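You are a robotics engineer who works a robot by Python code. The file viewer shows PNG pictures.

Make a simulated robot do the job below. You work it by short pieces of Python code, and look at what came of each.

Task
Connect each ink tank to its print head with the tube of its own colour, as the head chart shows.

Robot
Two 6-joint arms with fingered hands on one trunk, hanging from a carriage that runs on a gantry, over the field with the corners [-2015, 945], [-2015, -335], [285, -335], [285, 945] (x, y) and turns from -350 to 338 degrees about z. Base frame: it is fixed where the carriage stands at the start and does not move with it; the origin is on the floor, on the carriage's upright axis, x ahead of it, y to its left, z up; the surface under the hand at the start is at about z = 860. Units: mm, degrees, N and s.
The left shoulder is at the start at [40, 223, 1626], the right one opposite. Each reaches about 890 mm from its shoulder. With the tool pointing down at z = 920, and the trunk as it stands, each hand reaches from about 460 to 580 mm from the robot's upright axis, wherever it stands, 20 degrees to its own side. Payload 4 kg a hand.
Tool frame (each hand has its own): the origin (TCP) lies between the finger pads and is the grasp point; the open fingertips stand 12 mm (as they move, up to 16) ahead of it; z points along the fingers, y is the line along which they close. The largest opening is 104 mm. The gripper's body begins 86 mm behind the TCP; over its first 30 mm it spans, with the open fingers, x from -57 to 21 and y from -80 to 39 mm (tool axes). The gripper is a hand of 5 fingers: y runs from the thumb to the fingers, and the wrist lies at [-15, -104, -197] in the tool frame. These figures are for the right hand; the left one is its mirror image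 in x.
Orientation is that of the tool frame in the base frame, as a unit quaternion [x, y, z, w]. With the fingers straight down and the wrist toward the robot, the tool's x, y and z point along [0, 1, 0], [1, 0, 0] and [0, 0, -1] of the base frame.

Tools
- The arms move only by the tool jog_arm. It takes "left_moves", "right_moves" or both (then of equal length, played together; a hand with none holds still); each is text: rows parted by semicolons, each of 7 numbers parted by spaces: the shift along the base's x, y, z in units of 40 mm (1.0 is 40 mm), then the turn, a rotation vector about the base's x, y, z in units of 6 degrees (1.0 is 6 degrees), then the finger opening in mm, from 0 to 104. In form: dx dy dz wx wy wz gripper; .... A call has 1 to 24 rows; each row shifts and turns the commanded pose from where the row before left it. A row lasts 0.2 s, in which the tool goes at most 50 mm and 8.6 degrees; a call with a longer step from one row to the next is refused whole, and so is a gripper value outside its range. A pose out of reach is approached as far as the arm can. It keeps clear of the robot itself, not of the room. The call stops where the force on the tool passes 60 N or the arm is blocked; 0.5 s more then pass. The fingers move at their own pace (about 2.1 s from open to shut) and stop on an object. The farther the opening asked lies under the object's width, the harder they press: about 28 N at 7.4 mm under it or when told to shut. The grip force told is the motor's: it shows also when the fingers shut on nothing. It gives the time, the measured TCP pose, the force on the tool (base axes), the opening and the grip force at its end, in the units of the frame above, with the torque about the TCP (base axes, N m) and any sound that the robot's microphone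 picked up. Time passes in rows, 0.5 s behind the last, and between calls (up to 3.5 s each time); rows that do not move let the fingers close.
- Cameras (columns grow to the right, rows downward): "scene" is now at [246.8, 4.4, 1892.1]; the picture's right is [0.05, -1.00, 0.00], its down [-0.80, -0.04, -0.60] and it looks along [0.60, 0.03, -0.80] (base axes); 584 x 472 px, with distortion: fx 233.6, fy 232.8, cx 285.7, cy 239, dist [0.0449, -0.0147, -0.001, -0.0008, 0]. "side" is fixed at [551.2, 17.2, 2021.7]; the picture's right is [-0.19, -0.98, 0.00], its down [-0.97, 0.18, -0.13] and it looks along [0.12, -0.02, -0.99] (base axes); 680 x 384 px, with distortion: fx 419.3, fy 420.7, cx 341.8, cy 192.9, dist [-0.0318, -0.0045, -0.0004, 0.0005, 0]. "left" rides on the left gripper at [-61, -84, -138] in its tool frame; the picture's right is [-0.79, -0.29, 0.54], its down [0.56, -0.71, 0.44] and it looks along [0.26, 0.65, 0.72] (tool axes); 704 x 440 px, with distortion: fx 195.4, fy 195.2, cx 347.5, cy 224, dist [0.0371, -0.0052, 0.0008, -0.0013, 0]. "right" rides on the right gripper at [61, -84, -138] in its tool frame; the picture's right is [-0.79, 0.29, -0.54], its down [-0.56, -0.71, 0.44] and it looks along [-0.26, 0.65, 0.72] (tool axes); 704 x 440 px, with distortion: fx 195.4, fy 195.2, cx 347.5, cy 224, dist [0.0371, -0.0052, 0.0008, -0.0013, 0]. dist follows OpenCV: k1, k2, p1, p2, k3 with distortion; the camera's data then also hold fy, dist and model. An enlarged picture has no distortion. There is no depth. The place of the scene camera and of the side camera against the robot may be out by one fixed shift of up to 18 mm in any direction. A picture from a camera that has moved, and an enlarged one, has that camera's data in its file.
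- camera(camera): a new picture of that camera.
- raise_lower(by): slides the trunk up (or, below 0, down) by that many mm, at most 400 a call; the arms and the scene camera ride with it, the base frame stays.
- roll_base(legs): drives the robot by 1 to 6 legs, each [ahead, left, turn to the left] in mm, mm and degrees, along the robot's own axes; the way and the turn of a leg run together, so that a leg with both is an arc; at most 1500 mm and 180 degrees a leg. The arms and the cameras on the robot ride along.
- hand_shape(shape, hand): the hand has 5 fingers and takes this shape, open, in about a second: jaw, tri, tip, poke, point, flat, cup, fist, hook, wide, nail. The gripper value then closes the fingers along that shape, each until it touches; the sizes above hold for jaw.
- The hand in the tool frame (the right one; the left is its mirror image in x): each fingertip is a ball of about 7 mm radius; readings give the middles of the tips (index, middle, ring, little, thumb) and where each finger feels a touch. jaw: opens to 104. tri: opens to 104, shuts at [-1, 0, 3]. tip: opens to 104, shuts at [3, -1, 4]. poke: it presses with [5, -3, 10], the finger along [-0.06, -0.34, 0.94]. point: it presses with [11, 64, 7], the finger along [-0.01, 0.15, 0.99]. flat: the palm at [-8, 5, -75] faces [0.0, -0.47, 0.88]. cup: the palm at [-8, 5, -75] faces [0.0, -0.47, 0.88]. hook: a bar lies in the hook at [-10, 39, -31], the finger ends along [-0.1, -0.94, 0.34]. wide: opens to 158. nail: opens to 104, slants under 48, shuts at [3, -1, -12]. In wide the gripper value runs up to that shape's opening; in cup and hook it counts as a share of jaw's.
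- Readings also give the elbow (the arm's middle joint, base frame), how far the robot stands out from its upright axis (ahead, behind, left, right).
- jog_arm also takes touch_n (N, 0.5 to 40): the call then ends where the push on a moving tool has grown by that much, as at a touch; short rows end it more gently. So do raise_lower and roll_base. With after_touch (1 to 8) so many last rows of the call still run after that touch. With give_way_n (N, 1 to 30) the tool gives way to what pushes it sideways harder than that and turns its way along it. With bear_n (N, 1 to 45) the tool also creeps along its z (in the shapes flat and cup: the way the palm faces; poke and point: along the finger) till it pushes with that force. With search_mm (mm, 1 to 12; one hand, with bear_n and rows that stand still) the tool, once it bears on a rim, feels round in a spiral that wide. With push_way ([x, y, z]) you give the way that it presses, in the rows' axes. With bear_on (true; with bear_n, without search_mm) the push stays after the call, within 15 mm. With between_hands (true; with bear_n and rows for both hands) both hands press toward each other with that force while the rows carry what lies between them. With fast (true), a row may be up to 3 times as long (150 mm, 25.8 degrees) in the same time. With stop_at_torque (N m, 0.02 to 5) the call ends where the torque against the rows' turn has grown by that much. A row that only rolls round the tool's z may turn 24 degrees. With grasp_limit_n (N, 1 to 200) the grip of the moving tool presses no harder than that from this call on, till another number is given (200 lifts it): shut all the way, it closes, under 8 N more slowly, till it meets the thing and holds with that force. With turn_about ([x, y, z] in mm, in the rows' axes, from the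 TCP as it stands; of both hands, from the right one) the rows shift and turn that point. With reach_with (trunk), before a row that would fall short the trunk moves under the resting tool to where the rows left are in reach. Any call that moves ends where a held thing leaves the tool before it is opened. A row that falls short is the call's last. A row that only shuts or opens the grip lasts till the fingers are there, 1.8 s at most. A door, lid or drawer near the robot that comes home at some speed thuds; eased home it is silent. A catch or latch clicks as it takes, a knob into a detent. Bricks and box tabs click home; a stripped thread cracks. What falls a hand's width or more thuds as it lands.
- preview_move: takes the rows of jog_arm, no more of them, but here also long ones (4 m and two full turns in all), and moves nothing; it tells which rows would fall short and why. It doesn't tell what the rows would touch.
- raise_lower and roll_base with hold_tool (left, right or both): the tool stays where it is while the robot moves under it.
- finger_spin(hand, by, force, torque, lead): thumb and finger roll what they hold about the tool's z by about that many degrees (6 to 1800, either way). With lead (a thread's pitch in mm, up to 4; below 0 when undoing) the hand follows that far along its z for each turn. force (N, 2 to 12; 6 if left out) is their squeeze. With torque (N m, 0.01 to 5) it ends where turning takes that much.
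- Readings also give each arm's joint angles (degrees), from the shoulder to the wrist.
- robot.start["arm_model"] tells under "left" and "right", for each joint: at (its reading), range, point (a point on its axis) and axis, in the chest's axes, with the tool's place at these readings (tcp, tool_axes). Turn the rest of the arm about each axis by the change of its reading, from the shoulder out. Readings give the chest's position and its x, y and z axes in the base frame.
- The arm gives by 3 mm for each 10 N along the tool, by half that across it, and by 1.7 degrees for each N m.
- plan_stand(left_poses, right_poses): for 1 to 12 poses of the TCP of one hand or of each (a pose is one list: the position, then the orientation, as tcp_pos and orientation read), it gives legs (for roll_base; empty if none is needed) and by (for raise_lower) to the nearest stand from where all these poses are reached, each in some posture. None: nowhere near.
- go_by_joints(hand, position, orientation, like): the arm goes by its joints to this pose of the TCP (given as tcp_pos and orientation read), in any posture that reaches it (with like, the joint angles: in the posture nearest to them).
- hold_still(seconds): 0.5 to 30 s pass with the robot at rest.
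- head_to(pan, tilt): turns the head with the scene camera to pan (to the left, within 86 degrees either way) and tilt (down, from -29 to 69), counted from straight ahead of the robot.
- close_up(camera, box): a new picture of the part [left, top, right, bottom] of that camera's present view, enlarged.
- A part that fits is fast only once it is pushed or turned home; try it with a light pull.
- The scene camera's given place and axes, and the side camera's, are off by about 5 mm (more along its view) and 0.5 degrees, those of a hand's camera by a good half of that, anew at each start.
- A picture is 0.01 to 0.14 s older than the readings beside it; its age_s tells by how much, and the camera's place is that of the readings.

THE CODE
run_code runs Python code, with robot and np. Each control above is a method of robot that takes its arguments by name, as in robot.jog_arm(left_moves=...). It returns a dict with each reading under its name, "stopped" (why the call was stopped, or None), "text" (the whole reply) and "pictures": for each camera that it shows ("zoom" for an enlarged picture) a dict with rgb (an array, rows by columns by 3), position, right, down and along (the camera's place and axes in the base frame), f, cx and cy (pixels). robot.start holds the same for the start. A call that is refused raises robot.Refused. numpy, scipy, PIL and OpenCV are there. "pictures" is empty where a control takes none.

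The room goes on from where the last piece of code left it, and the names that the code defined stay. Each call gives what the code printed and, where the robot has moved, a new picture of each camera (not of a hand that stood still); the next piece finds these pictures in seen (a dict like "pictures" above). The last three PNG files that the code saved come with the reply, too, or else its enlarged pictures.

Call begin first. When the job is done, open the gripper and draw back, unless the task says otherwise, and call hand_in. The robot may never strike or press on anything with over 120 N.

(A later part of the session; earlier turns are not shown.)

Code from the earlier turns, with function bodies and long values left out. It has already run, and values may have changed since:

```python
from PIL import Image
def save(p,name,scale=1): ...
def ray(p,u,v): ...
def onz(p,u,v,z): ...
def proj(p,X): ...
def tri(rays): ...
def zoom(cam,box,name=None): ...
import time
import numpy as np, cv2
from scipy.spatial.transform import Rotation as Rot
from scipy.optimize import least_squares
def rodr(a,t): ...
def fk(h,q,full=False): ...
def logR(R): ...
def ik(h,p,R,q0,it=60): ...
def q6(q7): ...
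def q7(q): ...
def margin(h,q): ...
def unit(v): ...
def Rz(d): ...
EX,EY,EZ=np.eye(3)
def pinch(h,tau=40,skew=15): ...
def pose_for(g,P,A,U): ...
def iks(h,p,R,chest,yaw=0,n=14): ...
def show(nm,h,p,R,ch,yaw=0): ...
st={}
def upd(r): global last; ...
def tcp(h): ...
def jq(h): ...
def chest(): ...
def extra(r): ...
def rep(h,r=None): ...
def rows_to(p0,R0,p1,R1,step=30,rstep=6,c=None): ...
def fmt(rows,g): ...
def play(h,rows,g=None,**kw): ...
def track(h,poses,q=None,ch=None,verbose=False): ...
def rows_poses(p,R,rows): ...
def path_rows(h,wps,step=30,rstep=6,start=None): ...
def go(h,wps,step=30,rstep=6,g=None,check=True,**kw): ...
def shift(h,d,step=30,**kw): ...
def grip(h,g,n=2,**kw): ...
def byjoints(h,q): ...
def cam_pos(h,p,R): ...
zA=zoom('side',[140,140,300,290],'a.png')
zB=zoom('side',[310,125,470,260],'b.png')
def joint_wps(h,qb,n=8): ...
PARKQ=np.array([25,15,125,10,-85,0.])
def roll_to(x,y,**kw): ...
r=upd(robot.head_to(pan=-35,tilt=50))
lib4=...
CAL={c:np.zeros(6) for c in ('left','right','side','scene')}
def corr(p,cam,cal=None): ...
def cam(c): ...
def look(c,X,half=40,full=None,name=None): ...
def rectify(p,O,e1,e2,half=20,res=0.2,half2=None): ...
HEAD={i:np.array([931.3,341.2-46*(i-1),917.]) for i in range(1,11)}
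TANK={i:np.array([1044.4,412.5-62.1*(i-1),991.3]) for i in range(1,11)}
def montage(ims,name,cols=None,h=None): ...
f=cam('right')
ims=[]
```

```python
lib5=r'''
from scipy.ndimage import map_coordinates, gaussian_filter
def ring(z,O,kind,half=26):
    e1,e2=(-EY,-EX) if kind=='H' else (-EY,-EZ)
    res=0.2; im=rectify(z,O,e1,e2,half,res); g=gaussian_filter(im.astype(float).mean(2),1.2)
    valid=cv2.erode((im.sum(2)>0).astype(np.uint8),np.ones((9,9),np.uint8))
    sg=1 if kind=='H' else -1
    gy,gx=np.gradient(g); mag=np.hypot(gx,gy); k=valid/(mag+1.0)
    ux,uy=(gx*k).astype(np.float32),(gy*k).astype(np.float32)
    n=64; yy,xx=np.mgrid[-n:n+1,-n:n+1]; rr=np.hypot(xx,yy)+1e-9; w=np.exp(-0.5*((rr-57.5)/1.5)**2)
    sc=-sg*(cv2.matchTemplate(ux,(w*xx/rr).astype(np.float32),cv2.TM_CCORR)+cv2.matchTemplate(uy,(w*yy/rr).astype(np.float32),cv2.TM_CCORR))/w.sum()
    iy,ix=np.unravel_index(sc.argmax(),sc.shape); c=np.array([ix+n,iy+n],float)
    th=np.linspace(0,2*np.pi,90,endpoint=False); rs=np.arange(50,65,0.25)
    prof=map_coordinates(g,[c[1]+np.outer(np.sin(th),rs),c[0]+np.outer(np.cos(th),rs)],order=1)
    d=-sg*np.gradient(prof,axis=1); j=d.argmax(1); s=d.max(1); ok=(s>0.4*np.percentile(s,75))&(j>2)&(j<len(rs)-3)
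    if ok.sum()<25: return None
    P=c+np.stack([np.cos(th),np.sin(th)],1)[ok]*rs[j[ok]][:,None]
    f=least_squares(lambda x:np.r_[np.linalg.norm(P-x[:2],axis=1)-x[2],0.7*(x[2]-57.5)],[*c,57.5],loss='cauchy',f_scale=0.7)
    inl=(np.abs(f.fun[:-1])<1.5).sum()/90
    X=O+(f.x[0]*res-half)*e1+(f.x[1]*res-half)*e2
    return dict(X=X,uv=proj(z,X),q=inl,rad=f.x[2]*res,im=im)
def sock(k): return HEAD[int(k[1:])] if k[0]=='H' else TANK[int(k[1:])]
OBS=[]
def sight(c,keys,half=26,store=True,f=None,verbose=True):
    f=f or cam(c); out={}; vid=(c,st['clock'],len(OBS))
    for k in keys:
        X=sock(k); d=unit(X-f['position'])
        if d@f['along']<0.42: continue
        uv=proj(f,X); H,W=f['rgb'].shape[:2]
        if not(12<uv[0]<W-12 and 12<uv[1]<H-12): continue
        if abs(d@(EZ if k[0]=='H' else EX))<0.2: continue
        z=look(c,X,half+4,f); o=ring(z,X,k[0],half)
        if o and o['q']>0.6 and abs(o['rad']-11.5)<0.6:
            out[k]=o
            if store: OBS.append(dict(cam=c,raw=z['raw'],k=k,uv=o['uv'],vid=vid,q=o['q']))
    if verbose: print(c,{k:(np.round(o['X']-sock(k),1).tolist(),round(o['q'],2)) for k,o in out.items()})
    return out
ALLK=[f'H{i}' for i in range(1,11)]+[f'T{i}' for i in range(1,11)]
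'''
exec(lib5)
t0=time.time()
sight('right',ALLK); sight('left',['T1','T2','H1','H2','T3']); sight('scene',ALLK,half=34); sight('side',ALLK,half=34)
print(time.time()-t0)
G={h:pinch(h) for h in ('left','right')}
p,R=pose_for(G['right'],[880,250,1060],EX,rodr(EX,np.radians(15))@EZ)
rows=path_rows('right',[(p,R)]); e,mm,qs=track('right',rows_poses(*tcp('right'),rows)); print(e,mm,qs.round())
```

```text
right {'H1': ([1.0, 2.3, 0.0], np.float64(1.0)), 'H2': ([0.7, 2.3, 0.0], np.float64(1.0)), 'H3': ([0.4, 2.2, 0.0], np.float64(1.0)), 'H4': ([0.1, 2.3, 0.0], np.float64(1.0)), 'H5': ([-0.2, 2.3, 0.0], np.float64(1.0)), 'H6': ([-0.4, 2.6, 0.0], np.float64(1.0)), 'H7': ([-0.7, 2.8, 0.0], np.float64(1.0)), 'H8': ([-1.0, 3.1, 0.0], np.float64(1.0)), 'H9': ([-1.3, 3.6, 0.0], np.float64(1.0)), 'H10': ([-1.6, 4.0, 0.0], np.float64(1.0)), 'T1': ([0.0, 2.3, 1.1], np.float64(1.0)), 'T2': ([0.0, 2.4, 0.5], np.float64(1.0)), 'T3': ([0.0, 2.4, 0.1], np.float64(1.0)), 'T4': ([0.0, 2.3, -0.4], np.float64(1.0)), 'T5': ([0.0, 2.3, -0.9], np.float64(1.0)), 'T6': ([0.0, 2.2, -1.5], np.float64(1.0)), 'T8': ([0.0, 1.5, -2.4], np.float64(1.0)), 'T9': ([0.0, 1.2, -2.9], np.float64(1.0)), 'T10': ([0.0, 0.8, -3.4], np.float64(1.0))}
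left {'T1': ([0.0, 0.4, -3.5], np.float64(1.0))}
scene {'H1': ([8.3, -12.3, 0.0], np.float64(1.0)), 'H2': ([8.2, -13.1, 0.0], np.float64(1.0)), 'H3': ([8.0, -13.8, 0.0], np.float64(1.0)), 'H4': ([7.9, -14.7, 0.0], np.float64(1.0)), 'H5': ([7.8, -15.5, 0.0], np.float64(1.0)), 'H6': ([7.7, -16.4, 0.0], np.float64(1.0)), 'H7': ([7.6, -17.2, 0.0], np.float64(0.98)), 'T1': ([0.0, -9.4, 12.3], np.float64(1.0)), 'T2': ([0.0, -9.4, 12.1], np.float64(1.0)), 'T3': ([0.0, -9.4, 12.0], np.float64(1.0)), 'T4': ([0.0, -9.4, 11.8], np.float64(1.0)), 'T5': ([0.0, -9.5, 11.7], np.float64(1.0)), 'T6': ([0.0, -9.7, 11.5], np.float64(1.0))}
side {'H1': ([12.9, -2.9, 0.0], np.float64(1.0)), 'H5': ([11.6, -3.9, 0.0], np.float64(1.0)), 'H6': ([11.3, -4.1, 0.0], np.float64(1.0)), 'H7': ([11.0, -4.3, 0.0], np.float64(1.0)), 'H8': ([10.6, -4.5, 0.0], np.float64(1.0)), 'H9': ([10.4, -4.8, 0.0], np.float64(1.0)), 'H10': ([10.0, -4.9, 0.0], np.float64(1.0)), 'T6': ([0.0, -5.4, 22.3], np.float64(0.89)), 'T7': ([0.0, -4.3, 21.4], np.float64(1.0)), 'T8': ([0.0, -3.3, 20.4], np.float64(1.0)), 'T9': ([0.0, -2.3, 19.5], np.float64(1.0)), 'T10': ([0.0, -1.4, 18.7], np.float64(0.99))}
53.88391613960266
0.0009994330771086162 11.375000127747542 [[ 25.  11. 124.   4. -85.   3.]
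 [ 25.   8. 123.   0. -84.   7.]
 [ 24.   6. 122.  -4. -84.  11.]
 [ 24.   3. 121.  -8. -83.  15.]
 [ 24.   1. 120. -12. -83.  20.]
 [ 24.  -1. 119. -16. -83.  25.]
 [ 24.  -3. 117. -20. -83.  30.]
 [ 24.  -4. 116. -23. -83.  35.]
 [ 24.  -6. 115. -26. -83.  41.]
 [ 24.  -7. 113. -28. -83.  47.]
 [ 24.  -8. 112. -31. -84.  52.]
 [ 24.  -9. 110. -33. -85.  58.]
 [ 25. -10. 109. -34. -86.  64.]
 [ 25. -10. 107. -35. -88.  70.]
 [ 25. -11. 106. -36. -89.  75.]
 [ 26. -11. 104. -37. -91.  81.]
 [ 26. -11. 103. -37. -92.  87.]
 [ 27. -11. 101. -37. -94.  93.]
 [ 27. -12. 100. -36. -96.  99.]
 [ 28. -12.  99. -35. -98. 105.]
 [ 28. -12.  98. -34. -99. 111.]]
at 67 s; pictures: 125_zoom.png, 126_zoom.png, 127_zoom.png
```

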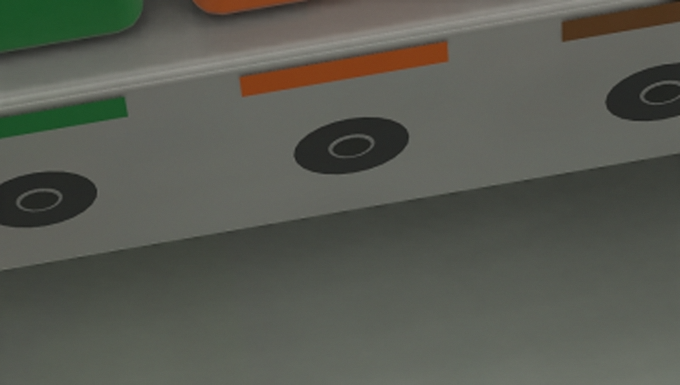

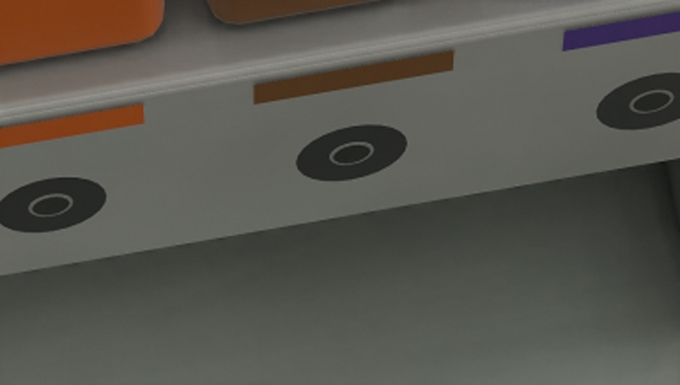

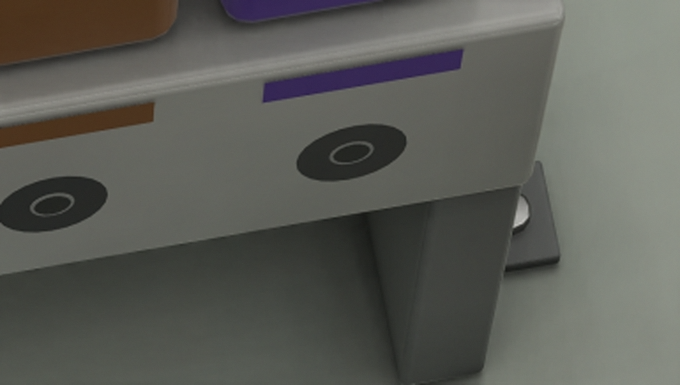

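```python
def nopic(): Image.new('RGB',(8,8)).save('n.png')
h='right'
def Rx(d): return rodr(EX,np.radians(d))
sub=['H1','H3','H5','H7','H10','T1','T3','T5','T7','T10']
go(h,[pose_for(G[h],[900,220,1050],EX,Rx(15)@EZ)]); rep(h); sight(h,sub,verbose=False); save(cam(h),'a.png')
go(h,[pose_for(G[h],[980,200,1000],EX,Rx(15)@EZ)],touch_n=8); rep(h); print(sight(h,ALLK,verbose=False).keys()); save(cam(h),'b.png')
look('scene',[950,200,1050],200,name='c.png');
```

```text
right t 71.4 tcp [893.0, 219.0, 1049.6] F [0.6, -0.4, 0.1] w 30.1 gf 0.0 q [ 30  -6  93 -28 -98 113] stopped None ["right joints allow a turn about the tool's z of: [30.0, -250.0]"]
right t 75.7 tcp [978.1, 201.0, 1001.5] F [-0.2, -0.6, 0.0] w 30.1 gf 0.1 q [ 40  -2  66 -24 -82 120] stopped None ["right joints allow a turn about the tool's z of: [60.0, -270.0]"]
dict_keys(['H1', 'H2', 'H7', 'H8', 'H9', 'H10', 'T3', 'T4', 'T5', 'T6', 'T7', 'T8', 'T9', 'T10'])
at 76 s; pictures: scene, right, side, a.png, b.png, c.png
```

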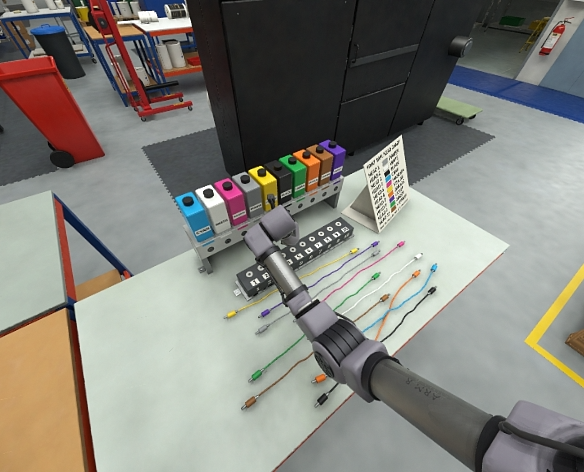

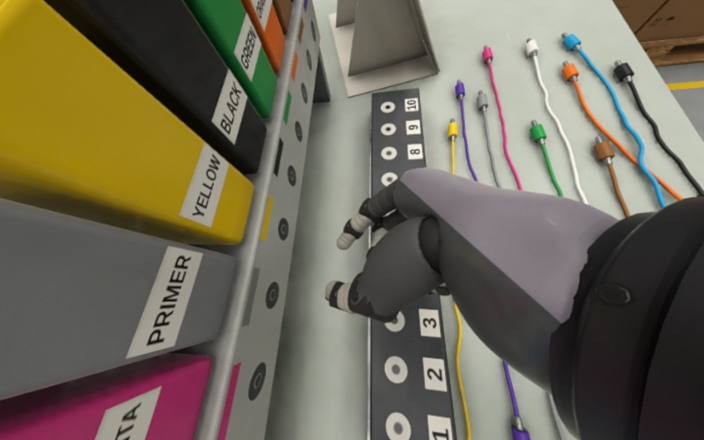

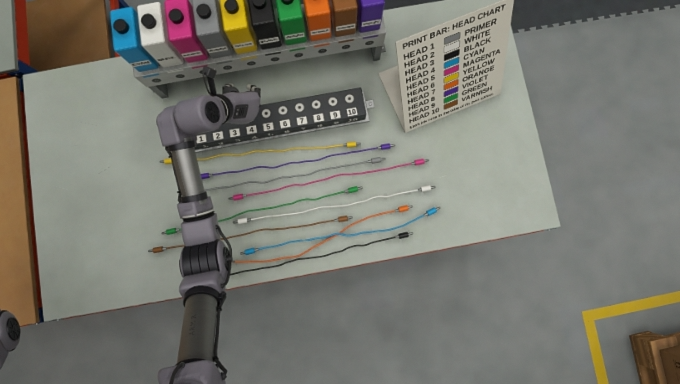

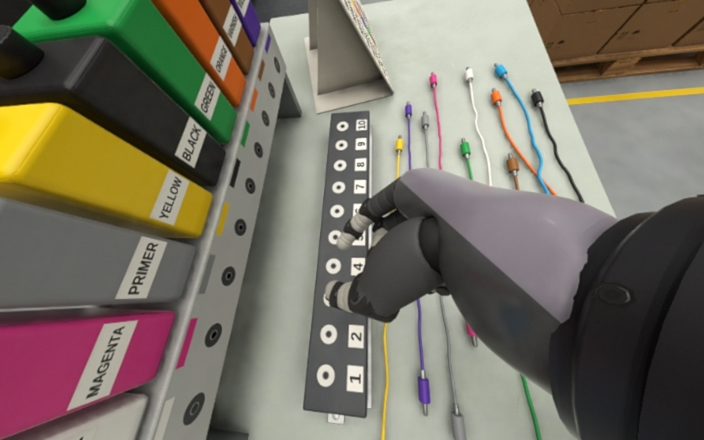

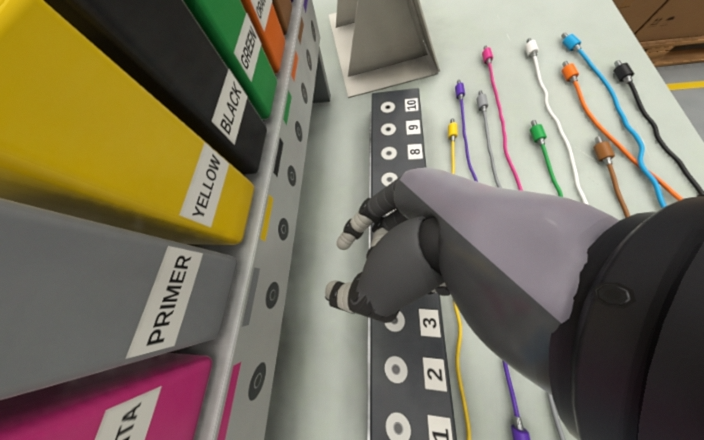

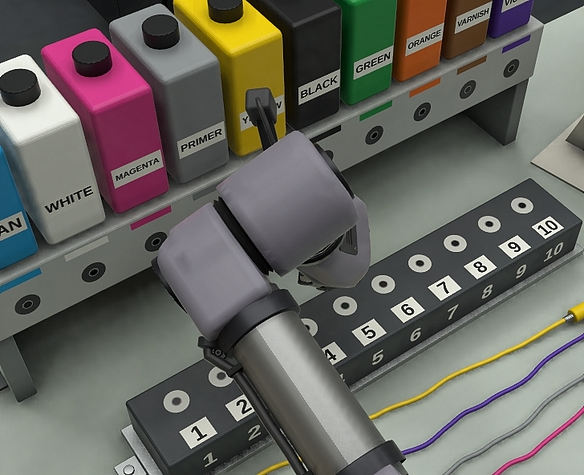

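```python
def settle(): return upd(robot.hold_still(seconds=0.5))
settle(); rep(h)
shift(h,[-100,0,60])
wps=[pose_for(G[h],[860,200,1060],Rz(45)@EX,EZ),pose_for(G[h],[860,200,1060],EY,EZ)]
go(h,wps); settle(); rep(h); print(sight(h,sub,verbose=False).keys())
go(h,[pose_for(G[h],[880,200,1030],-EZ,Rz(160)@EX)]); settle(); rep(h); print(sight(h,sub,verbose=False).keys())
go(h,[pose_for(G[h],[931,203,975],-EZ,Rz(160)@EX)],touch_n=8); settle(); rep(h); print(sight(h,ALLK,verbose=False).keys())
look('scene',[900,200,980],170,name='a.png');look('side',[900,200,980],170,name='b.png');
```

```text
right t 76.2 tcp [978.0, 200.9, 1001.4] F [-0.6, -0.5, -0.1] w 30.1 gf 0.0 q [ 40  -2  66 -24 -82 120] stopped None []
right t 81.6 tcp [859.8, 194.2, 1060.4] F [-0.5, -0.2, -0.2] w 30.1 gf 0.1 q [ 23  32 101  54 -82  39] stopped None []
dict_keys(['H1', 'H3', 'T1', 'T3', 'T5', 'T7', 'T10'])
right t 86.2 tcp [878.4, 200.8, 1035.1] F [-0.2, -0.3, 0.4] w 30.1 gf 0.1 q [  9  20 113  35 -54 -65] stopped None []
dict_keys(['H1', 'H3', 'H5', 'H7', 'T1', 'T3', 'T7'])
right t 90.2 tcp [928.9, 201.8, 981.0] F [0.5, 0.0, 0.4] w 30.1 gf 0.1 q [ 15  15  96  38 -48 -76] stopped None []
dict_keys(['H1', 'H2', 'H3', 'H4', 'H5', 'H6', 'T1', 'T2', 'T4', 'T6', 'T7'])
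at 90 s; pictures: scene, right, side, a.png, b.png
```

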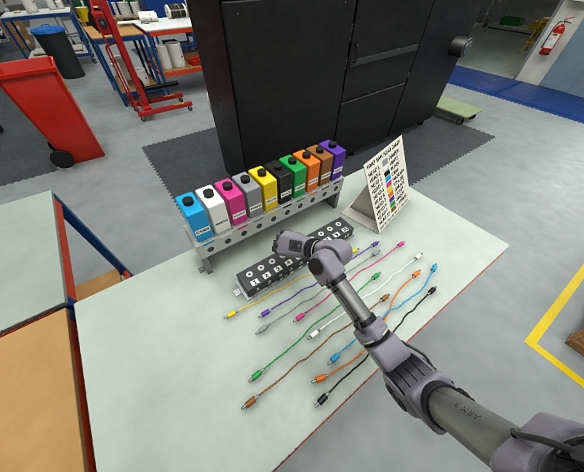

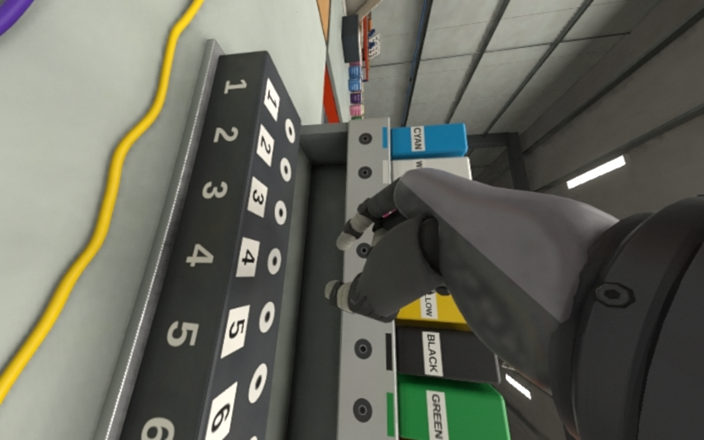

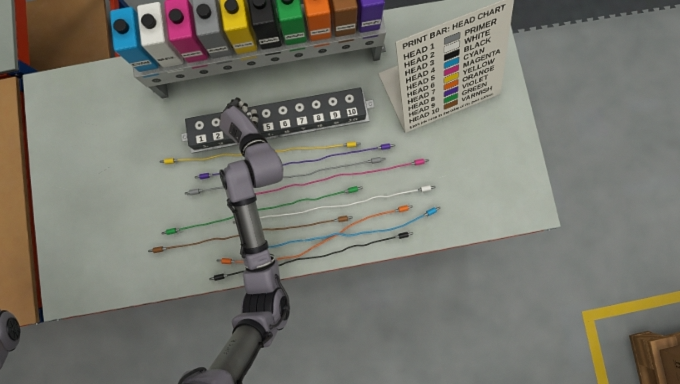

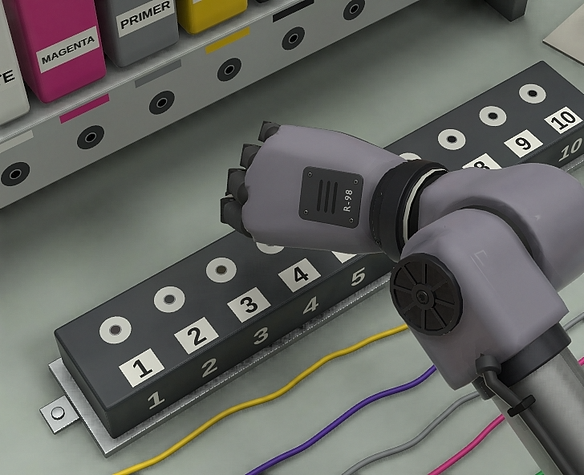

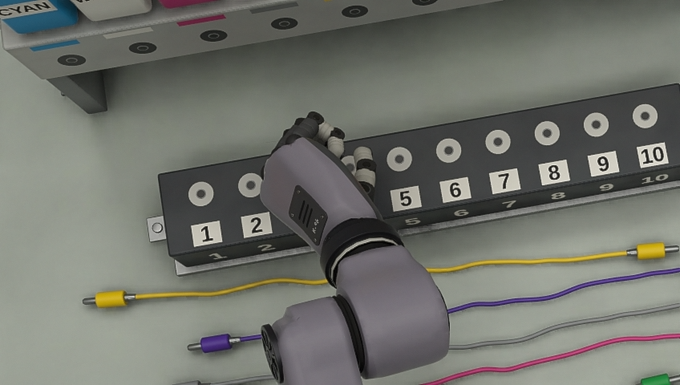

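```python
lib6=r'''
def bundle(verbose=True):
    cams=['right','left','side','scene']; vids=sorted({o['vid'] for o in OBS if o['cam']!='side'},key=lambda v:v[2]); vi={v:i for i,v in enumerate(vids)}
    pos=np.array([o['raw']['position'] for o in OBS],float); Rc=np.array([Rot.from_matrix(np.stack([o['raw'][k] for k in('right','down','along')],1)).as_matrix() for o in OBS])
    xy=np.array([[(o['uv'][0]-o['raw']['cx'])/o['raw']['f'],(o['uv'][1]-o['raw']['cy'])/o['raw']['f'],1] for o in OBS]); xy/=np.linalg.norm(xy,axis=1)[:,None]
    ci=np.array([cams.index(o['cam']) for o in OBS]); vv=np.array([vi.get(o['vid'],-1) for o in OBS]); isH=np.array([o['k'][0]=='H' for o in OBS]); n=np.array([int(o['k'][1:]) for o in OBS])
    def socks(x,isH,n):
        d=np.array([np.sin(x[6]/1000),-np.cos(x[6]/1000),0])
        return np.where(isH[:,None],x[0:3]+np.outer((n-5.5)*x[7],d),x[3:6]+np.outer((n-5.5)*x[8],d))
    def res(x):
        C=x[9:33].reshape(4,6); V=np.r_[x[33:].reshape(-1,6),np.zeros((1,6))]
        c=C[ci]; v=V[vv]
        R2=Rot.from_rotvec(np.radians(v[:,3:])).as_matrix()@Rc@Rot.from_rotvec(np.radians(c[:,3:])).as_matrix()
        o=pos+np.einsum('nij,nj->ni',Rc,c[:,:3])+v[:,:3]
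        d=np.einsum('nij,nj->ni',R2,xy); D=socks(x,isH,n)-o
        e=np.cross(D,d)
        return np.r_[e.ravel()/0.15,(C/np.array([[3,3,3,.35,.35,.35]]*2+[[12,12,12,.6,.6,.6]]*2)).ravel(),(V[:-1]/np.array([.8,.8,.8,.1,.1,.1])).ravel()]
    x0=np.r_[931,134,917,1044,133,991,0,46,62,np.zeros(24+6*len(vids))]
    f=least_squares(res,x0,loss='soft_l1',f_scale=2); x=f.x
    for i,c in enumerate(cams): CAL[c]=x[9+6*i:15+6*i].copy()
    for i in range(1,11):
        HEAD[i]=socks(x,np.array([True]),np.array([i]))[0]; TANK[i]=socks(x,np.array([False]),np.array([i]))[0]
    if verbose:
        print('sock',x[:9]); print(CAL); e=np.linalg.norm(f.fun[:3*len(OBS)].reshape(-1,3),axis=1)*0.15
        for v in vids: print(v,x[33+6*vi[v]:39+6*vi[v]],'rms',round(np.sqrt((e[vv==vi[v]]**2).mean()),2),(vv==vi[v]).sum())
        print('side rms',np.sqrt((e[vv==-1]**2).mean()))
'''
exec(lib6); bundle(); nopic()
```

```text
sock [ 933.68  134.66  915.77 1045.24  134.61  990.37   -0.52   45.9    61.85]
{'left': array([-0.55, -0.88,  0.19,  0.05, -0.06, -0.12]), 'right': array([-1.75,  0.36,  2.89,  0.14,  0.16, -0.28]), 'side': array([-3.32,  6.6 ,  7.59, -0.03,  0.03, -0.34]), 'scene': array([-7.32,  9.18,  9.16, -0.18, -0.13, -0.13])}
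('right', 66.8, 0) [-0.21 -0.68  0.03 -0.02  0.07  0.03] rms 0.04 19
('left', 66.8, 19) [ 0.04 -0.01  0.06 -0.01 -0.01  0.  ] rms 0.0 1
('scene', 66.8, 20) [ 0.01  0.03 -0.05  0.    0.    0.01] rms 0.01 13
('right', 71.4, 45) [ 0.28  0.11  0.58 -0.12 -0.08  0.  ] rms 0.04 8
('right', 75.7, 53) [ 0.53 -0.42 -0.44 -0.04  0.02  0.02] rms 0.04 14
('right', 81.6, 67) [-0.37  0.19 -0.54 -0.    0.08 -0.01] rms 0.03 7
('right', 86.2, 74) [ 0.11  0.55  0.86  0.01 -0.08  0.03] rms 0.03 7
('right', 90.2, 81) [-0.36  0.17 -0.38  0.05 -0.03 -0.07] rms 0.04 11
side rms 0.041687050007817424
at 90 s; pictures: n.png
```

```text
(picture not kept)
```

```python
lib6=lib6.replace("return np.r_[e.ravel()/0.15,","return np.r_[e.ravel()/0.15,(x[7]-46)/0.01,(x[8]-62)/0.01,")
exec(lib6); bundle()
shift(h,[-60,0,80])
go(h,[pose_for(G[h],[800,300,1040],EY,EZ)])
roll_to(280,720)
go(h,[pose_for(G[h],[780,600,900],EY,EZ)]); rep(h)
grip(h,14)
r=go(h,[pose_for(G[h],[780,600,860],EY,EZ)],step=3,touch_n=2); print(r['text'])
p,R=tcp(h); print([ (p+R@np.array(f)).round(1) for f in st['right_fingertips']])
look('scene',[780,570,880],110,name='a.png');
```

```text
sock [ 933.79  134.5   915.42 1045.62  134.45  990.18   -0.53   46.     62.  ]
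{'left': array([-0.64, -0.76,  0.41,  0.03, -0.09, -0.11]), 'right': array([-1.78,  0.29,  2.52,  0.14,  0.16, -0.28]), 'side': array([-2.73,  7.1 ,  5.28, -0.03,  0.03, -0.34]), 'scene': array([-7.34,  9.13,  7.48, -0.19, -0.14, -0.13])}
('right', 66.8, 0) [-0.34 -0.69  0.3  -0.02  0.06  0.03] rms 0.05 19
('left', 66.8, 19) [ 0.05  0.    0.06 -0.01 -0.01  0.01] rms 0.0 1
('scene', 66.8, 20) [ 0.01  0.03 -0.05  0.    0.    0.01] rms 0.01 13
('right', 71.4, 45) [ 0.26  0.14  0.55 -0.11 -0.08  0.  ] rms 0.04 8
('right', 75.7, 53) [ 0.7  -0.43 -0.57 -0.04  0.02  0.03] rms 0.04 14
('right', 81.6, 67) [-0.43  0.15 -0.53 -0.01  0.08 -0.01] rms 0.03 7
('right', 86.2, 74) [ 0.08  0.56  0.83  0.01 -0.08  0.03] rms 0.03 7
('right', 90.2, 81) [-0.27  0.18 -0.52  0.05 -0.03 -0.07] rms 0.04 11
side rms 0.0463147333191219
rolled [279.6, 717.1, 1348.7] [277.3, 712.8, -0.6] None []
right t 99.1 tcp [779.6, 595.2, 899.1] F [0.6, 0.2, 0.0] w 30.1 gf 0.0 q [  3  -8 107  17 -73  26] stopped None ["right joints allow a turn about the tool's z of: [0.0, -140.0]"]
right t 103.5 tcp [780.3, 595.5, 870.0] F [-0.2, 0.8, 1.0] w 13.2 gf 0.0 q [  3  -8 102  18 -68  24] stopped stopped in row 12 (right hand): the force on the tool changed by as much as was asked; the commanded pose now lies on the row's line, as far along as the tool got ["right joints allow a turn about the tool's z of: [10.0, -160.0]", "stopped in row 12 (right hand): the force on the tool changed by as much as was asked; the commanded pose now lies on the row's line, as far along as the tool got"]
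clock: 103.5
left_tcp_pos: [857.1, 1048.1, 1184.0]
left_orientation: [0.712, 0.659, 0.213, 0.118]
left_force: [0.4, 0.3, 0.2]
left_torque: [0.02, 0.01, 0.01]
left_grip_width: 31.5
left_grip_force: 0.0
left_shape: tip
left_fingertips: [[-7.1, 21.2, 4.2], [9.8, -4.1, -46.8], [26.1, -6.7, -55.3], [42.0, -10.7, -62.3], [0.6, -22.9, 2.7]]
left_joint angles: [24.5, 15.2, 0.0, 124.7, 9.9, -84.4, 0.2]
left_elbow: [483.5, 1031.0, 1059.3]
right_tcp_pos: [780.3, 595.5, 870.0]
right_orientation: [0.747, 0.571, 0.208, -0.271]
right_force: [-0.2, 0.8, 1.0]
right_torque: [0.01, -0.01, 0.03]
right_grip_width: 13.2
right_grip_force: 0.0
right_shape: tip
right_fingertips: [[6.8, 12.0, 4.2], [-10.4, -3.9, -46.4], [-26.1, -7.3, -55.5], [-42.5, -9.4, -62.8], [0.6, -15.6, 3.0]]
right_touch: [[2.1, 15.4, 11.8], -, -, -, -]
right_joint angles: [2.6, -7.8, 0.0, 101.9, 18.3, -68.0, 24.5]
right_elbow: [362.0, 538.9, 1011.5]
right joints allow a turn about the tool's z of: [10.0, -160.0]
trunk travel left (down, up): [-521.0, 279.0]
robot x, y, heading: [277.3, 713.2, -0.6]
stands out: [609.0, 94.0, 382.0, 288.0]
chest position: [279.7, 717.5, 1348.6]
chest axes: [[1.0, -0.0034, 0.0], [0.0034, 1.0, 0.0], [0.0, 0.0, 1.0]]
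head pan, tilt: [-34.9, 49.9]
stopped in row 12 (right hand): the force on the tool changed by as much as was asked; the commanded pose now lies on the row's line, as far along as the tool got
[array([793.7, 600.8, 869. ]), array([773.8, 558.8, 899.8]), array([766.3, 542. , 897.6]), array([760. , 525.6, 893.4]), array([765.4, 601. , 870.7])]
at 104 s; pictures: scene, right, left, side, a.png
```

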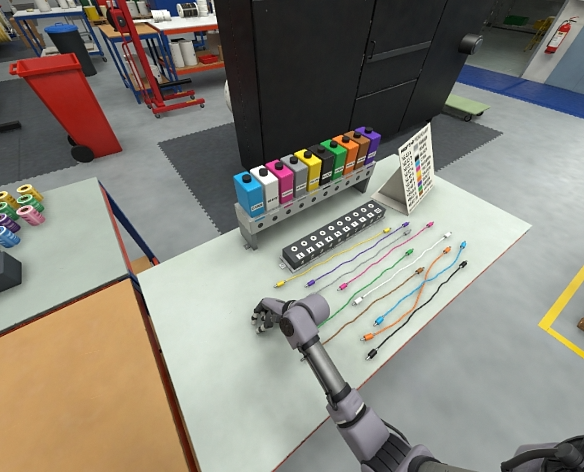

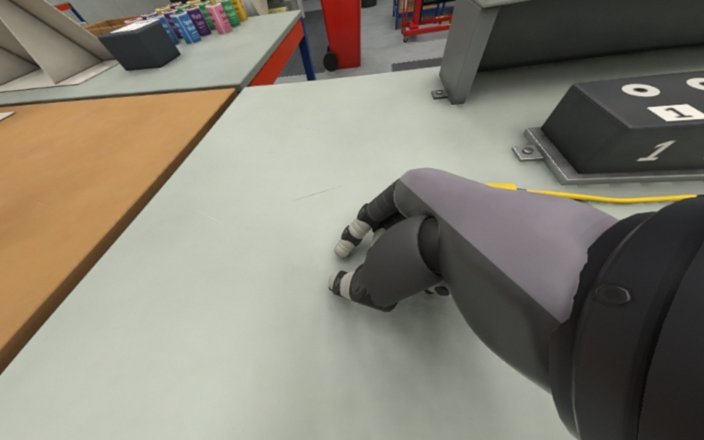

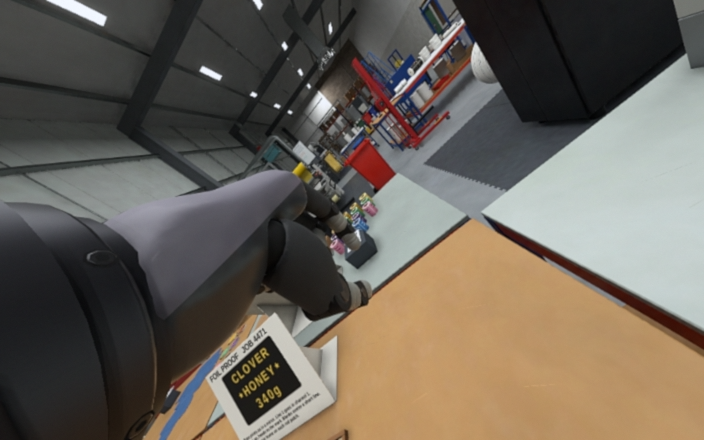

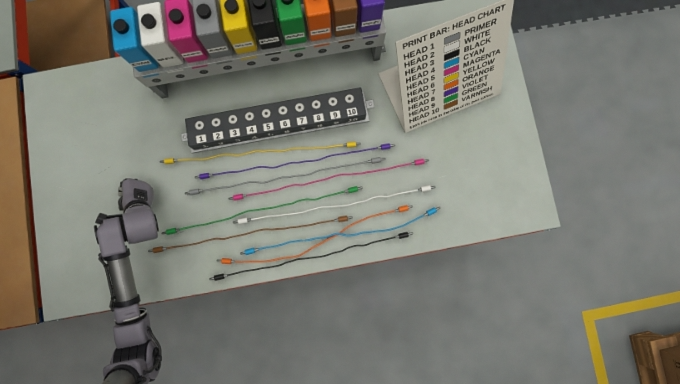

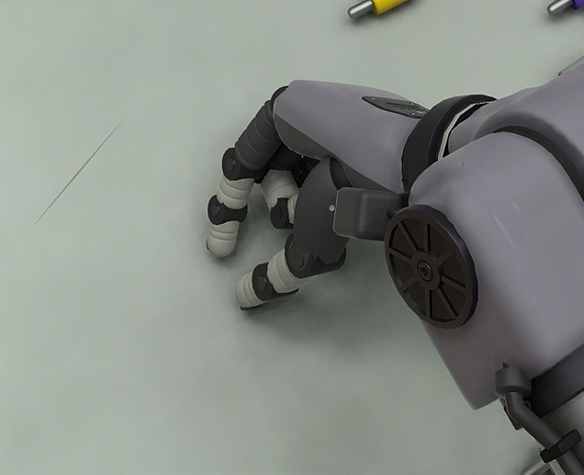

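```python
shift(h,[0,0,60],g=30)
lib7=r'''
DIM=dict(rb=7.0,hb=13.0,ch=0.8,rt=3.0,lt=27.0,rf0=3.6,rf1=2.7,lf=23.0)
def outline(C,a,o,D=None):
    # C,a: (N,3); returns points (N,M,3), tangents (N,M,3)
    D=D or DIM
    v=o-C; v/=np.linalg.norm(v,axis=1,keepdims=True); n=np.cross(a,v); n/=np.linalg.norm(n,axis=1,keepdims=True); m=np.cross(n,a)
    rb,hb,ch,rt,lt=D['rb'],D['hb'],D['ch'],D['rt'],D['lt']; L=[]
    for sg in (1,-1):
        for s in np.linspace(-hb+1.5,hb-1.5,14): L.append((s,sg*rb,0,1,0,0,0))
        for s in np.linspace(hb+3,lt-2.5,10): L.append((s,sg*rt,0,1,0,0,0))
        for t in np.linspace(0.35,0.92,5): L.append((-hb-t*(D['lf']-hb),sg*(D['rf0']+t*(D['rf1']-D['rf0'])),0,1,0,0,0))
    for th in np.radians([25,35,45,55,125,135,145,155]):
        r=rb-ch/2
        L.append((hb-ch/2+0.2,r*np.cos(th),r*np.sin(th),0,-np.sin(th),np.cos(th),1))
        L.append((-hb+ch/2-0.2,r*np.cos(th),r*np.sin(th),0,-np.sin(th),np.cos(th),-1))
    for th in np.radians([60,80,100,120]):
        r=rt-1.1; L.append((lt,r*np.cos(th),r*np.sin(th),0,-np.sin(th),np.cos(th),1))
    L=np.array(L); face=np.sign((v*a).sum(1))[:,None]
    fl=np.where(L[None,:,6]==0,1,-L[None,:,6]*face)
    P=C[:,None]+L[None,:,0,None]*a[:,None]+L[None,:,1,None]*n[:,None]+(L[None,:,2]*fl)[...,None]*m[:,None]
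    T=L[None,:,3,None]*a[:,None]+L[None,:,4,None]*n[:,None]+(L[None,:,5]*fl)[...,None]*m[:,None]
    return P,T
def pin(z,P):
    X=P-z['position']; d=X@z['along']
    return np.stack([z['f']*(X@z['right'])/d+z['cx'],z['f']*(X@z['down'])/d+z['cy']],-1)
def uvn(z,C,a,off=0,D=None):
    P,T=outline(C+off,a,z['position'],D); uv=pin(z,P); t=pin(z,P+0.1*T)-uv; t/=np.linalg.norm(t,axis=-1,keepdims=True)+1e-12
    return uv,np.stack([-t[...,1],t[...,0]],-1)
def tens(z,sig):
    lab=cv2.cvtColor(z['rgb'].astype(np.float32)/255,cv2.COLOR_RGB2Lab)
    gx=np.stack([gaussian_filter(lab[...,i],sig,order=(0,1)) for i in range(3)],-1)*sig*2.5; gy=np.stack([gaussian_filter(lab[...,i],sig,order=(1,0)) for i in range(3)],-1)*sig*2.5
    return np.stack([(gx*gx).sum(-1),(gx*gy).sum(-1),(gy*gy).sum(-1)],-1).astype(np.float32)
def samp(T,uv):
    sh=uv.shape[:-1]; u=uv.reshape(-1,sh[-1],2).astype(np.float32)
    return cv2.remap(T,u[...,0],u[...,1],cv2.INTER_LINEAR,borderValue=0).reshape(*sh,-1)
def edge_score(T,uv,n,k=10.):
    s=samp(T,uv); e=s[...,0]*n[...,0]**2+2*s[...,1]*n[...,0]*n[...,1]+s[...,2]*n[...,1]**2; tot=s[...,0]+s[...,2]+1e-6
    e=np.maximum(e,0); return (np.sqrt(e)/(np.sqrt(e)+k))*(e/tot)**4
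def fit_plug(zs,C0,a0,sig=(4,4,4,8,8),up=EZ,offs=None,seed=0,N=1500):
    # params: along a0, lateral, up, yaw, pitch; views after the first may shift by offs mm
    a0=unit(a0); e3=unit(up-a0*(a0@up)); e2=np.cross(e3,a0); B=np.stack([a0,e2,e3]); rg=np.random.default_rng(seed)
    offs=offs or [0]+[1.0]*(len(zs)-1)
    S=np.r_[sig,np.repeat(offs[1:],2)].astype(float)
    def un(x):
        a=a0+np.tan(np.radians(x[:,3:4]))*e2+np.tan(np.radians(x[:,4:5]))*e3
        o=[0]+[x[:,5+2*i,None]*zs[i+1]['right']+x[:,6+2*i,None]*zs[i+1]['down'] for i in range(len(zs)-1)]
        return C0+x[:,:3]@B,a/np.linalg.norm(a,axis=1,keepdims=True),o
    px=[z['f']/((C0-z['position'])@z['along']) for z in zs]
    def score(x,Ts):
        C,a,o=un(x); per=[edge_score(T,*uvn(z,C,a,oo)).mean(1) for z,T,oo in zip(zs,Ts,o)]
        return sum(per)-0.004*((x/S)**2).sum(1),per
    X=rg.normal(size=(N*3,len(S)))*S
    for smm,its in ((0.8,5),(0.4,5),(0.15,9)):
        Ts=[tens(z,max(0.9,smm*p)) for z,p in zip(zs,px)]
        for it in range(its):
            sc,_=score(X,Ts); E=X[np.argsort(-sc)[:N//15]]
            cov=np.cov(E.T)+np.diag((S*0.01*smm)**2)
            X=np.r_[E,E[rg.integers(0,len(E)//2,N)]+rg.multivariate_normal(np.zeros(len(S)),cov*0.5,N)]
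    sc,per=score(X,Ts); i=sc.argmax(); x=X[i:i+1]; C,a,o=un(x)
    ims=[]
    for z,oo in zip(zs,o):
        im=z['rgb'].copy(); uv,_=uvn(z,C,a,oo)
        for u in uv[0]: cv2.circle(im,(int(round(u[0]*8)),int(round(u[1]*8))),12,(255,0,0),-1,cv2.LINE_AA,3)
        c=pin(z,C[0]+2*a[0]); r=int(min(190,34*z['f']/((C0-z['position'])@z['along'])*1.15)) 
        ims.append(cv2.resize(cv2.getRectSubPix(im,(2*r+60,2*r+60),(float(c[0]),float(c[1]))),(340,340),interpolation=cv2.INTER_AREA))
    return dict(C=C[0],a=a[0],x=x[0],score=[round(float(p[i]),2) for p in per],ims=ims)
zA2=corr(zA,'side'); zB2=corr(zB,'side')
'''
exec(lib7)
PL={}
for col,(l,r_) in dict(yellow=(((187,55),(231,52)),((256,53),(208,58))),violet=(((277,95),(322,89)),((354,58),(305,65))),grey=(((250,136),(296,129)),((327,96),(277,105))),magenta=(((364,150),(409,142)),((451,100),(402,110))),green=(((191,238),(236,229)),((261,178),(212,189))),white=(((375,210),(421,203)),((469,176),(420,186))),brown=(((155,285),(201,276)),((232,262),(182,271))),cyan=(((394,290),(439,278)),((483,235),(437,257))),orange=(((333,307),(379,311)),((404,232),(355,245))),black=(((314,356),(360,345)),((405,308),(356,320)))).items():
    for e,z,(t,b) in (('L',zA2,l),('R',zB2,r_)):
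        T=onz(z,*t,867);Bk=onz(z,*b,867); a=unit(T-Bk); PL[col+e]=((T+Bk)/2-2*a,a); print(col+e,PL[col+e][0],round(np.degrees(np.arctan2(a[1],a[0])),1),round(np.linalg.norm(T-Bk),1))
C,a=PL['yellowL']
go(h,[pose_for(G[h],C+[0,0,75],a,EZ)]); rep(h)
zs=[look('right',C,40),look('scene',C,40)]
t0=time.time(); F=fit_plug(zs,C,a,sig=(3,3,1,5,1)); print(time.time()-t0,F['C'],F['a'],F['x'],F['score']); montage(F['ims'],'a.png')
```

```text
yellowL [865.02 452.61 867.  ] 83.6 48.0
yellowR [818.4  -58.51 867.  ] -94.3 47.5
violetL [805.07 361.21 867.  ] 87.4 49.1
violetR [ 795.18 -151.63  867.  ] -92.1 48.8
greyL [766.2  395.61 867.  ] 88.4 50.1
greyR [ 761.67 -117.62  867.  ] -90.0 49.8
magentaL [729.56 276.89 867.  ] 89.8 49.2
magentaR [ 735.33 -236.55  867.  ] -88.7 49.2
greenL [669.62 473.05 867.  ] 91.0 48.6
greenR [692.57 -39.54 867.  ] -87.6 48.8
whiteL [662.56 274.5  867.  ] 88.3 49.7
whiteR [ 658.72 -238.46  867.  ] -88.8 48.8
brownL [626.91 516.62 867.  ] 90.7 49.3
brownR [618.64   3.13 867.  ] -90.2 48.8
cyanL [577.69 267.54 867.  ] 94.5 49.2
cyanR [ 593.69 -240.26  867.  ] -75.1 49.7
orangeL [562.58 334.77 867.  ] 74.7 49.1
orangeR [ 615.1  -165.33  867.  ] -85.5 49.1
blackL [523.98 360.71 867.  ] 93.0 49.5
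blackR [ 543.96 -151.88  867.  ] -86.7 48.5
right t 106.1 tcp [862.6, 447.4, 942.6] F [0.5, 0.4, 0.1] w 28.4 gf 0.0 q [ 16  16  95  35 -71  36] stopped None ["right joints allow a turn about the tool's z of: [90.0, -90.0]"]
2.857801914215088 [864.34 452.92 867.16] [0.07 1.   0.01] [ 0.23  0.71  0.16  2.61  0.58  0.69 -0.38] [0.04, 0.49]
at 106 s; pictures: scene, right, side, a.png
```

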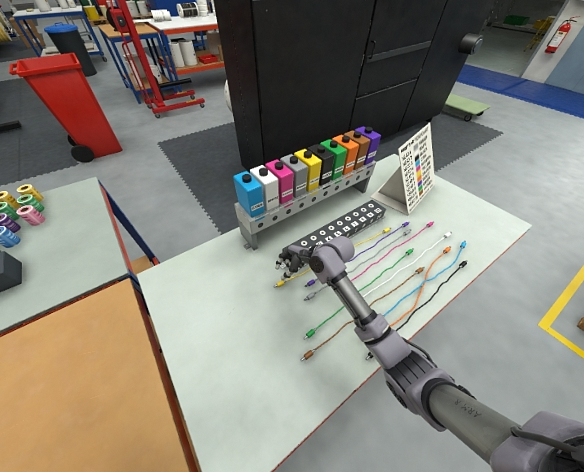

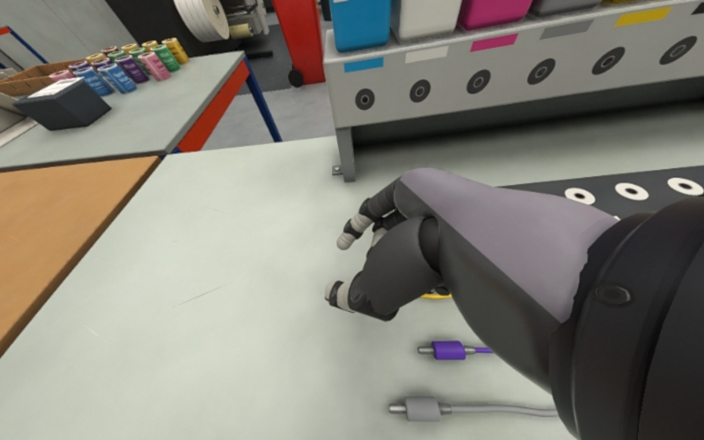

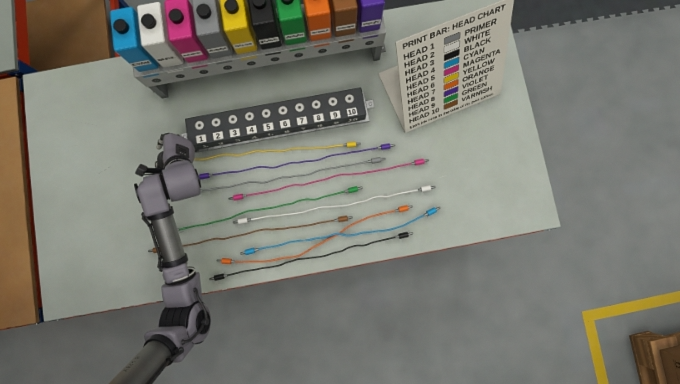

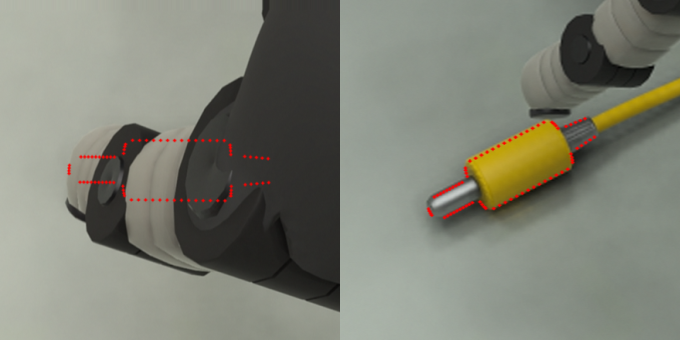

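```python
ims=[]
for k in ('violetL','greyL'):
    C,a=PL[k]; zs=[look('right',C,36),look('scene',C,40)]
    F=fit_plug(zs,C,a,sig=(3,3,2,5,2)); print(F['C'],F['a'],F['x'],F['score']); ims+=F['ims']
C,a=PL['yellowL']
go(h,[pose_for(G[h],C+[0,-50,85],a,EZ)]); rep(h)
zs=[look('right',C,36),look('scene',C,40)]
F=fit_plug(zs,C,a,sig=(3,3,2,5,2)); print(F['C'],F['a'],F['x'],F['score']); ims+=F['ims']
montage(ims,'a.png',3)
```

```text
[804.08 361.28 868.55] [-0.    1.   -0.02] [ 0.02  0.99  1.55  2.79 -1.11  0.1  -0.19] [0.41, 0.43]
[765.53 394.79 868.51] [0.   1.   0.02] [-0.84  0.65  1.51  1.52  1.09  0.3   0.38] [0.23, 0.25]
right t 107.0 tcp [864.7, 397.7, 951.8] F [-0.1, 0.4, 0.6] w 28.4 gf 0.0 q [ 17  23  93  43 -69  35] stopped None ["right joints allow a turn about the tool's z of: [90.0, -80.0]"]
[863.1  452.97 870.09] [ 0.1   1.   -0.01] [ 0.15  1.95  3.09  0.85 -0.49  0.02  0.24] [0.49, 0.58]
at 107 s; pictures: scene, right, side, a.png
```

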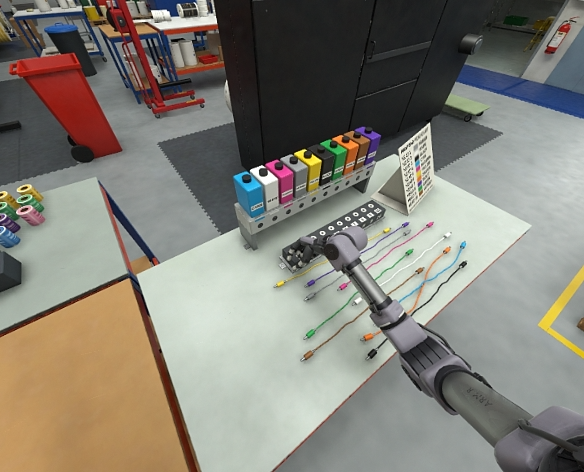

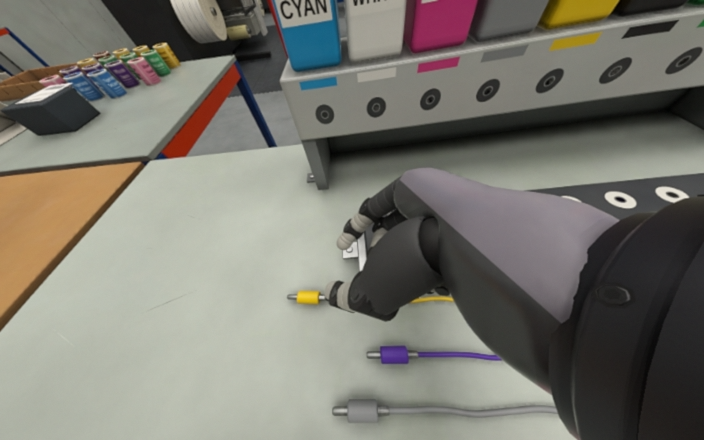

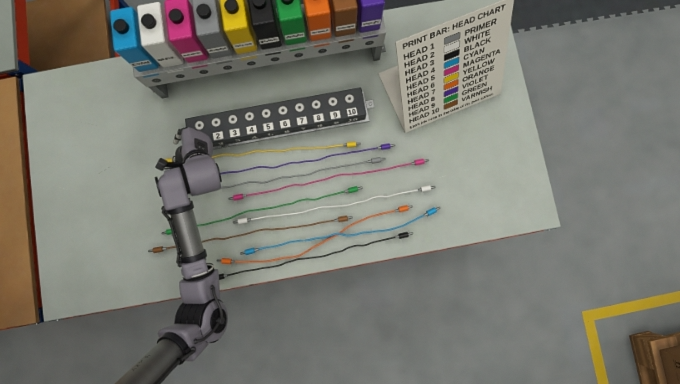

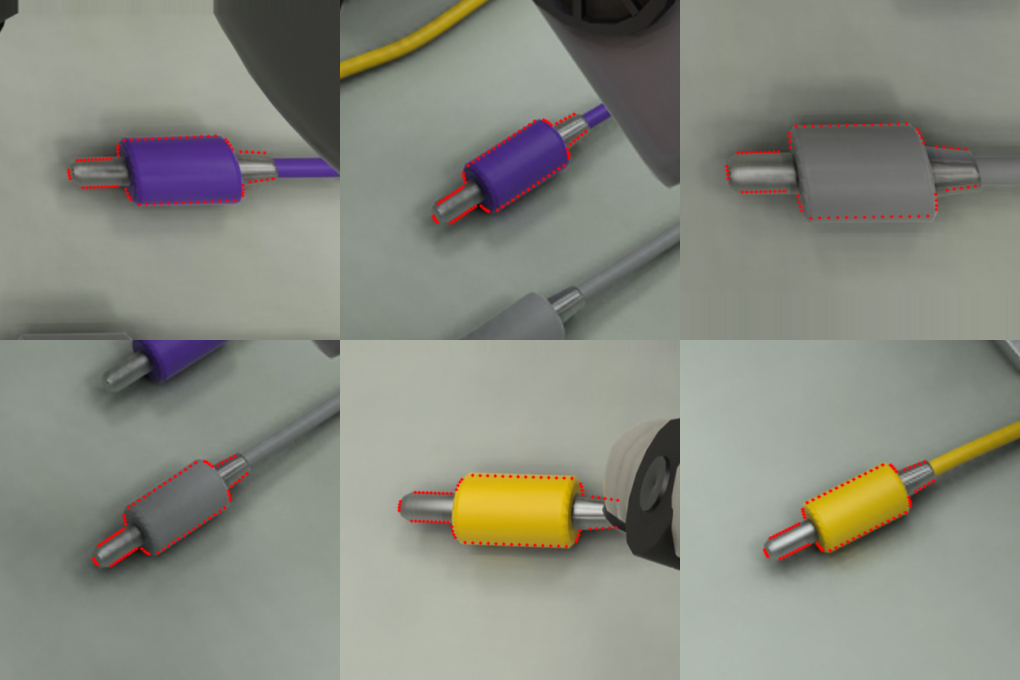

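```python
from scipy.optimize import minimize
data=[]
for k in ('yellowL','violetL'):
    C,a=PL[k]; zs=[look('right',C,36),look('scene',C,40)]; F=fit_plug(zs,C,a,sig=(3,3,2,5,2))
    data.append((zs,F))
for zs,F in data:
    z=zs[0]; a=F['a']; C=F['C'].copy(); o=z['position']; C=o+(C-o)*(867.5-o[2])/(C[2]-o[2]); v=unit(o-C); n=unit(np.cross(a,v))
    im=rectify(z,C,a,n,32,0.07,11)
    for s in range(-30,31,1): cv2.line(im,(int((s+32)/0.07),0),(int((s+32)/0.07),12 if s%5 else 24),(255,0,0),1)
    for s in range(-10,11,1): cv2.line(im,(0,int((s+11)/0.07)),(12 if s%5 else 24,int((s+11)/0.07)),(255,0,0),1)
    F['r']=im; print(v@a)
montage([F['r'] for _,F in data],'a.png',1)
```

```text
-0.3138812823184152
0.09659647597045144
at 107 s; pictures: a.png
```

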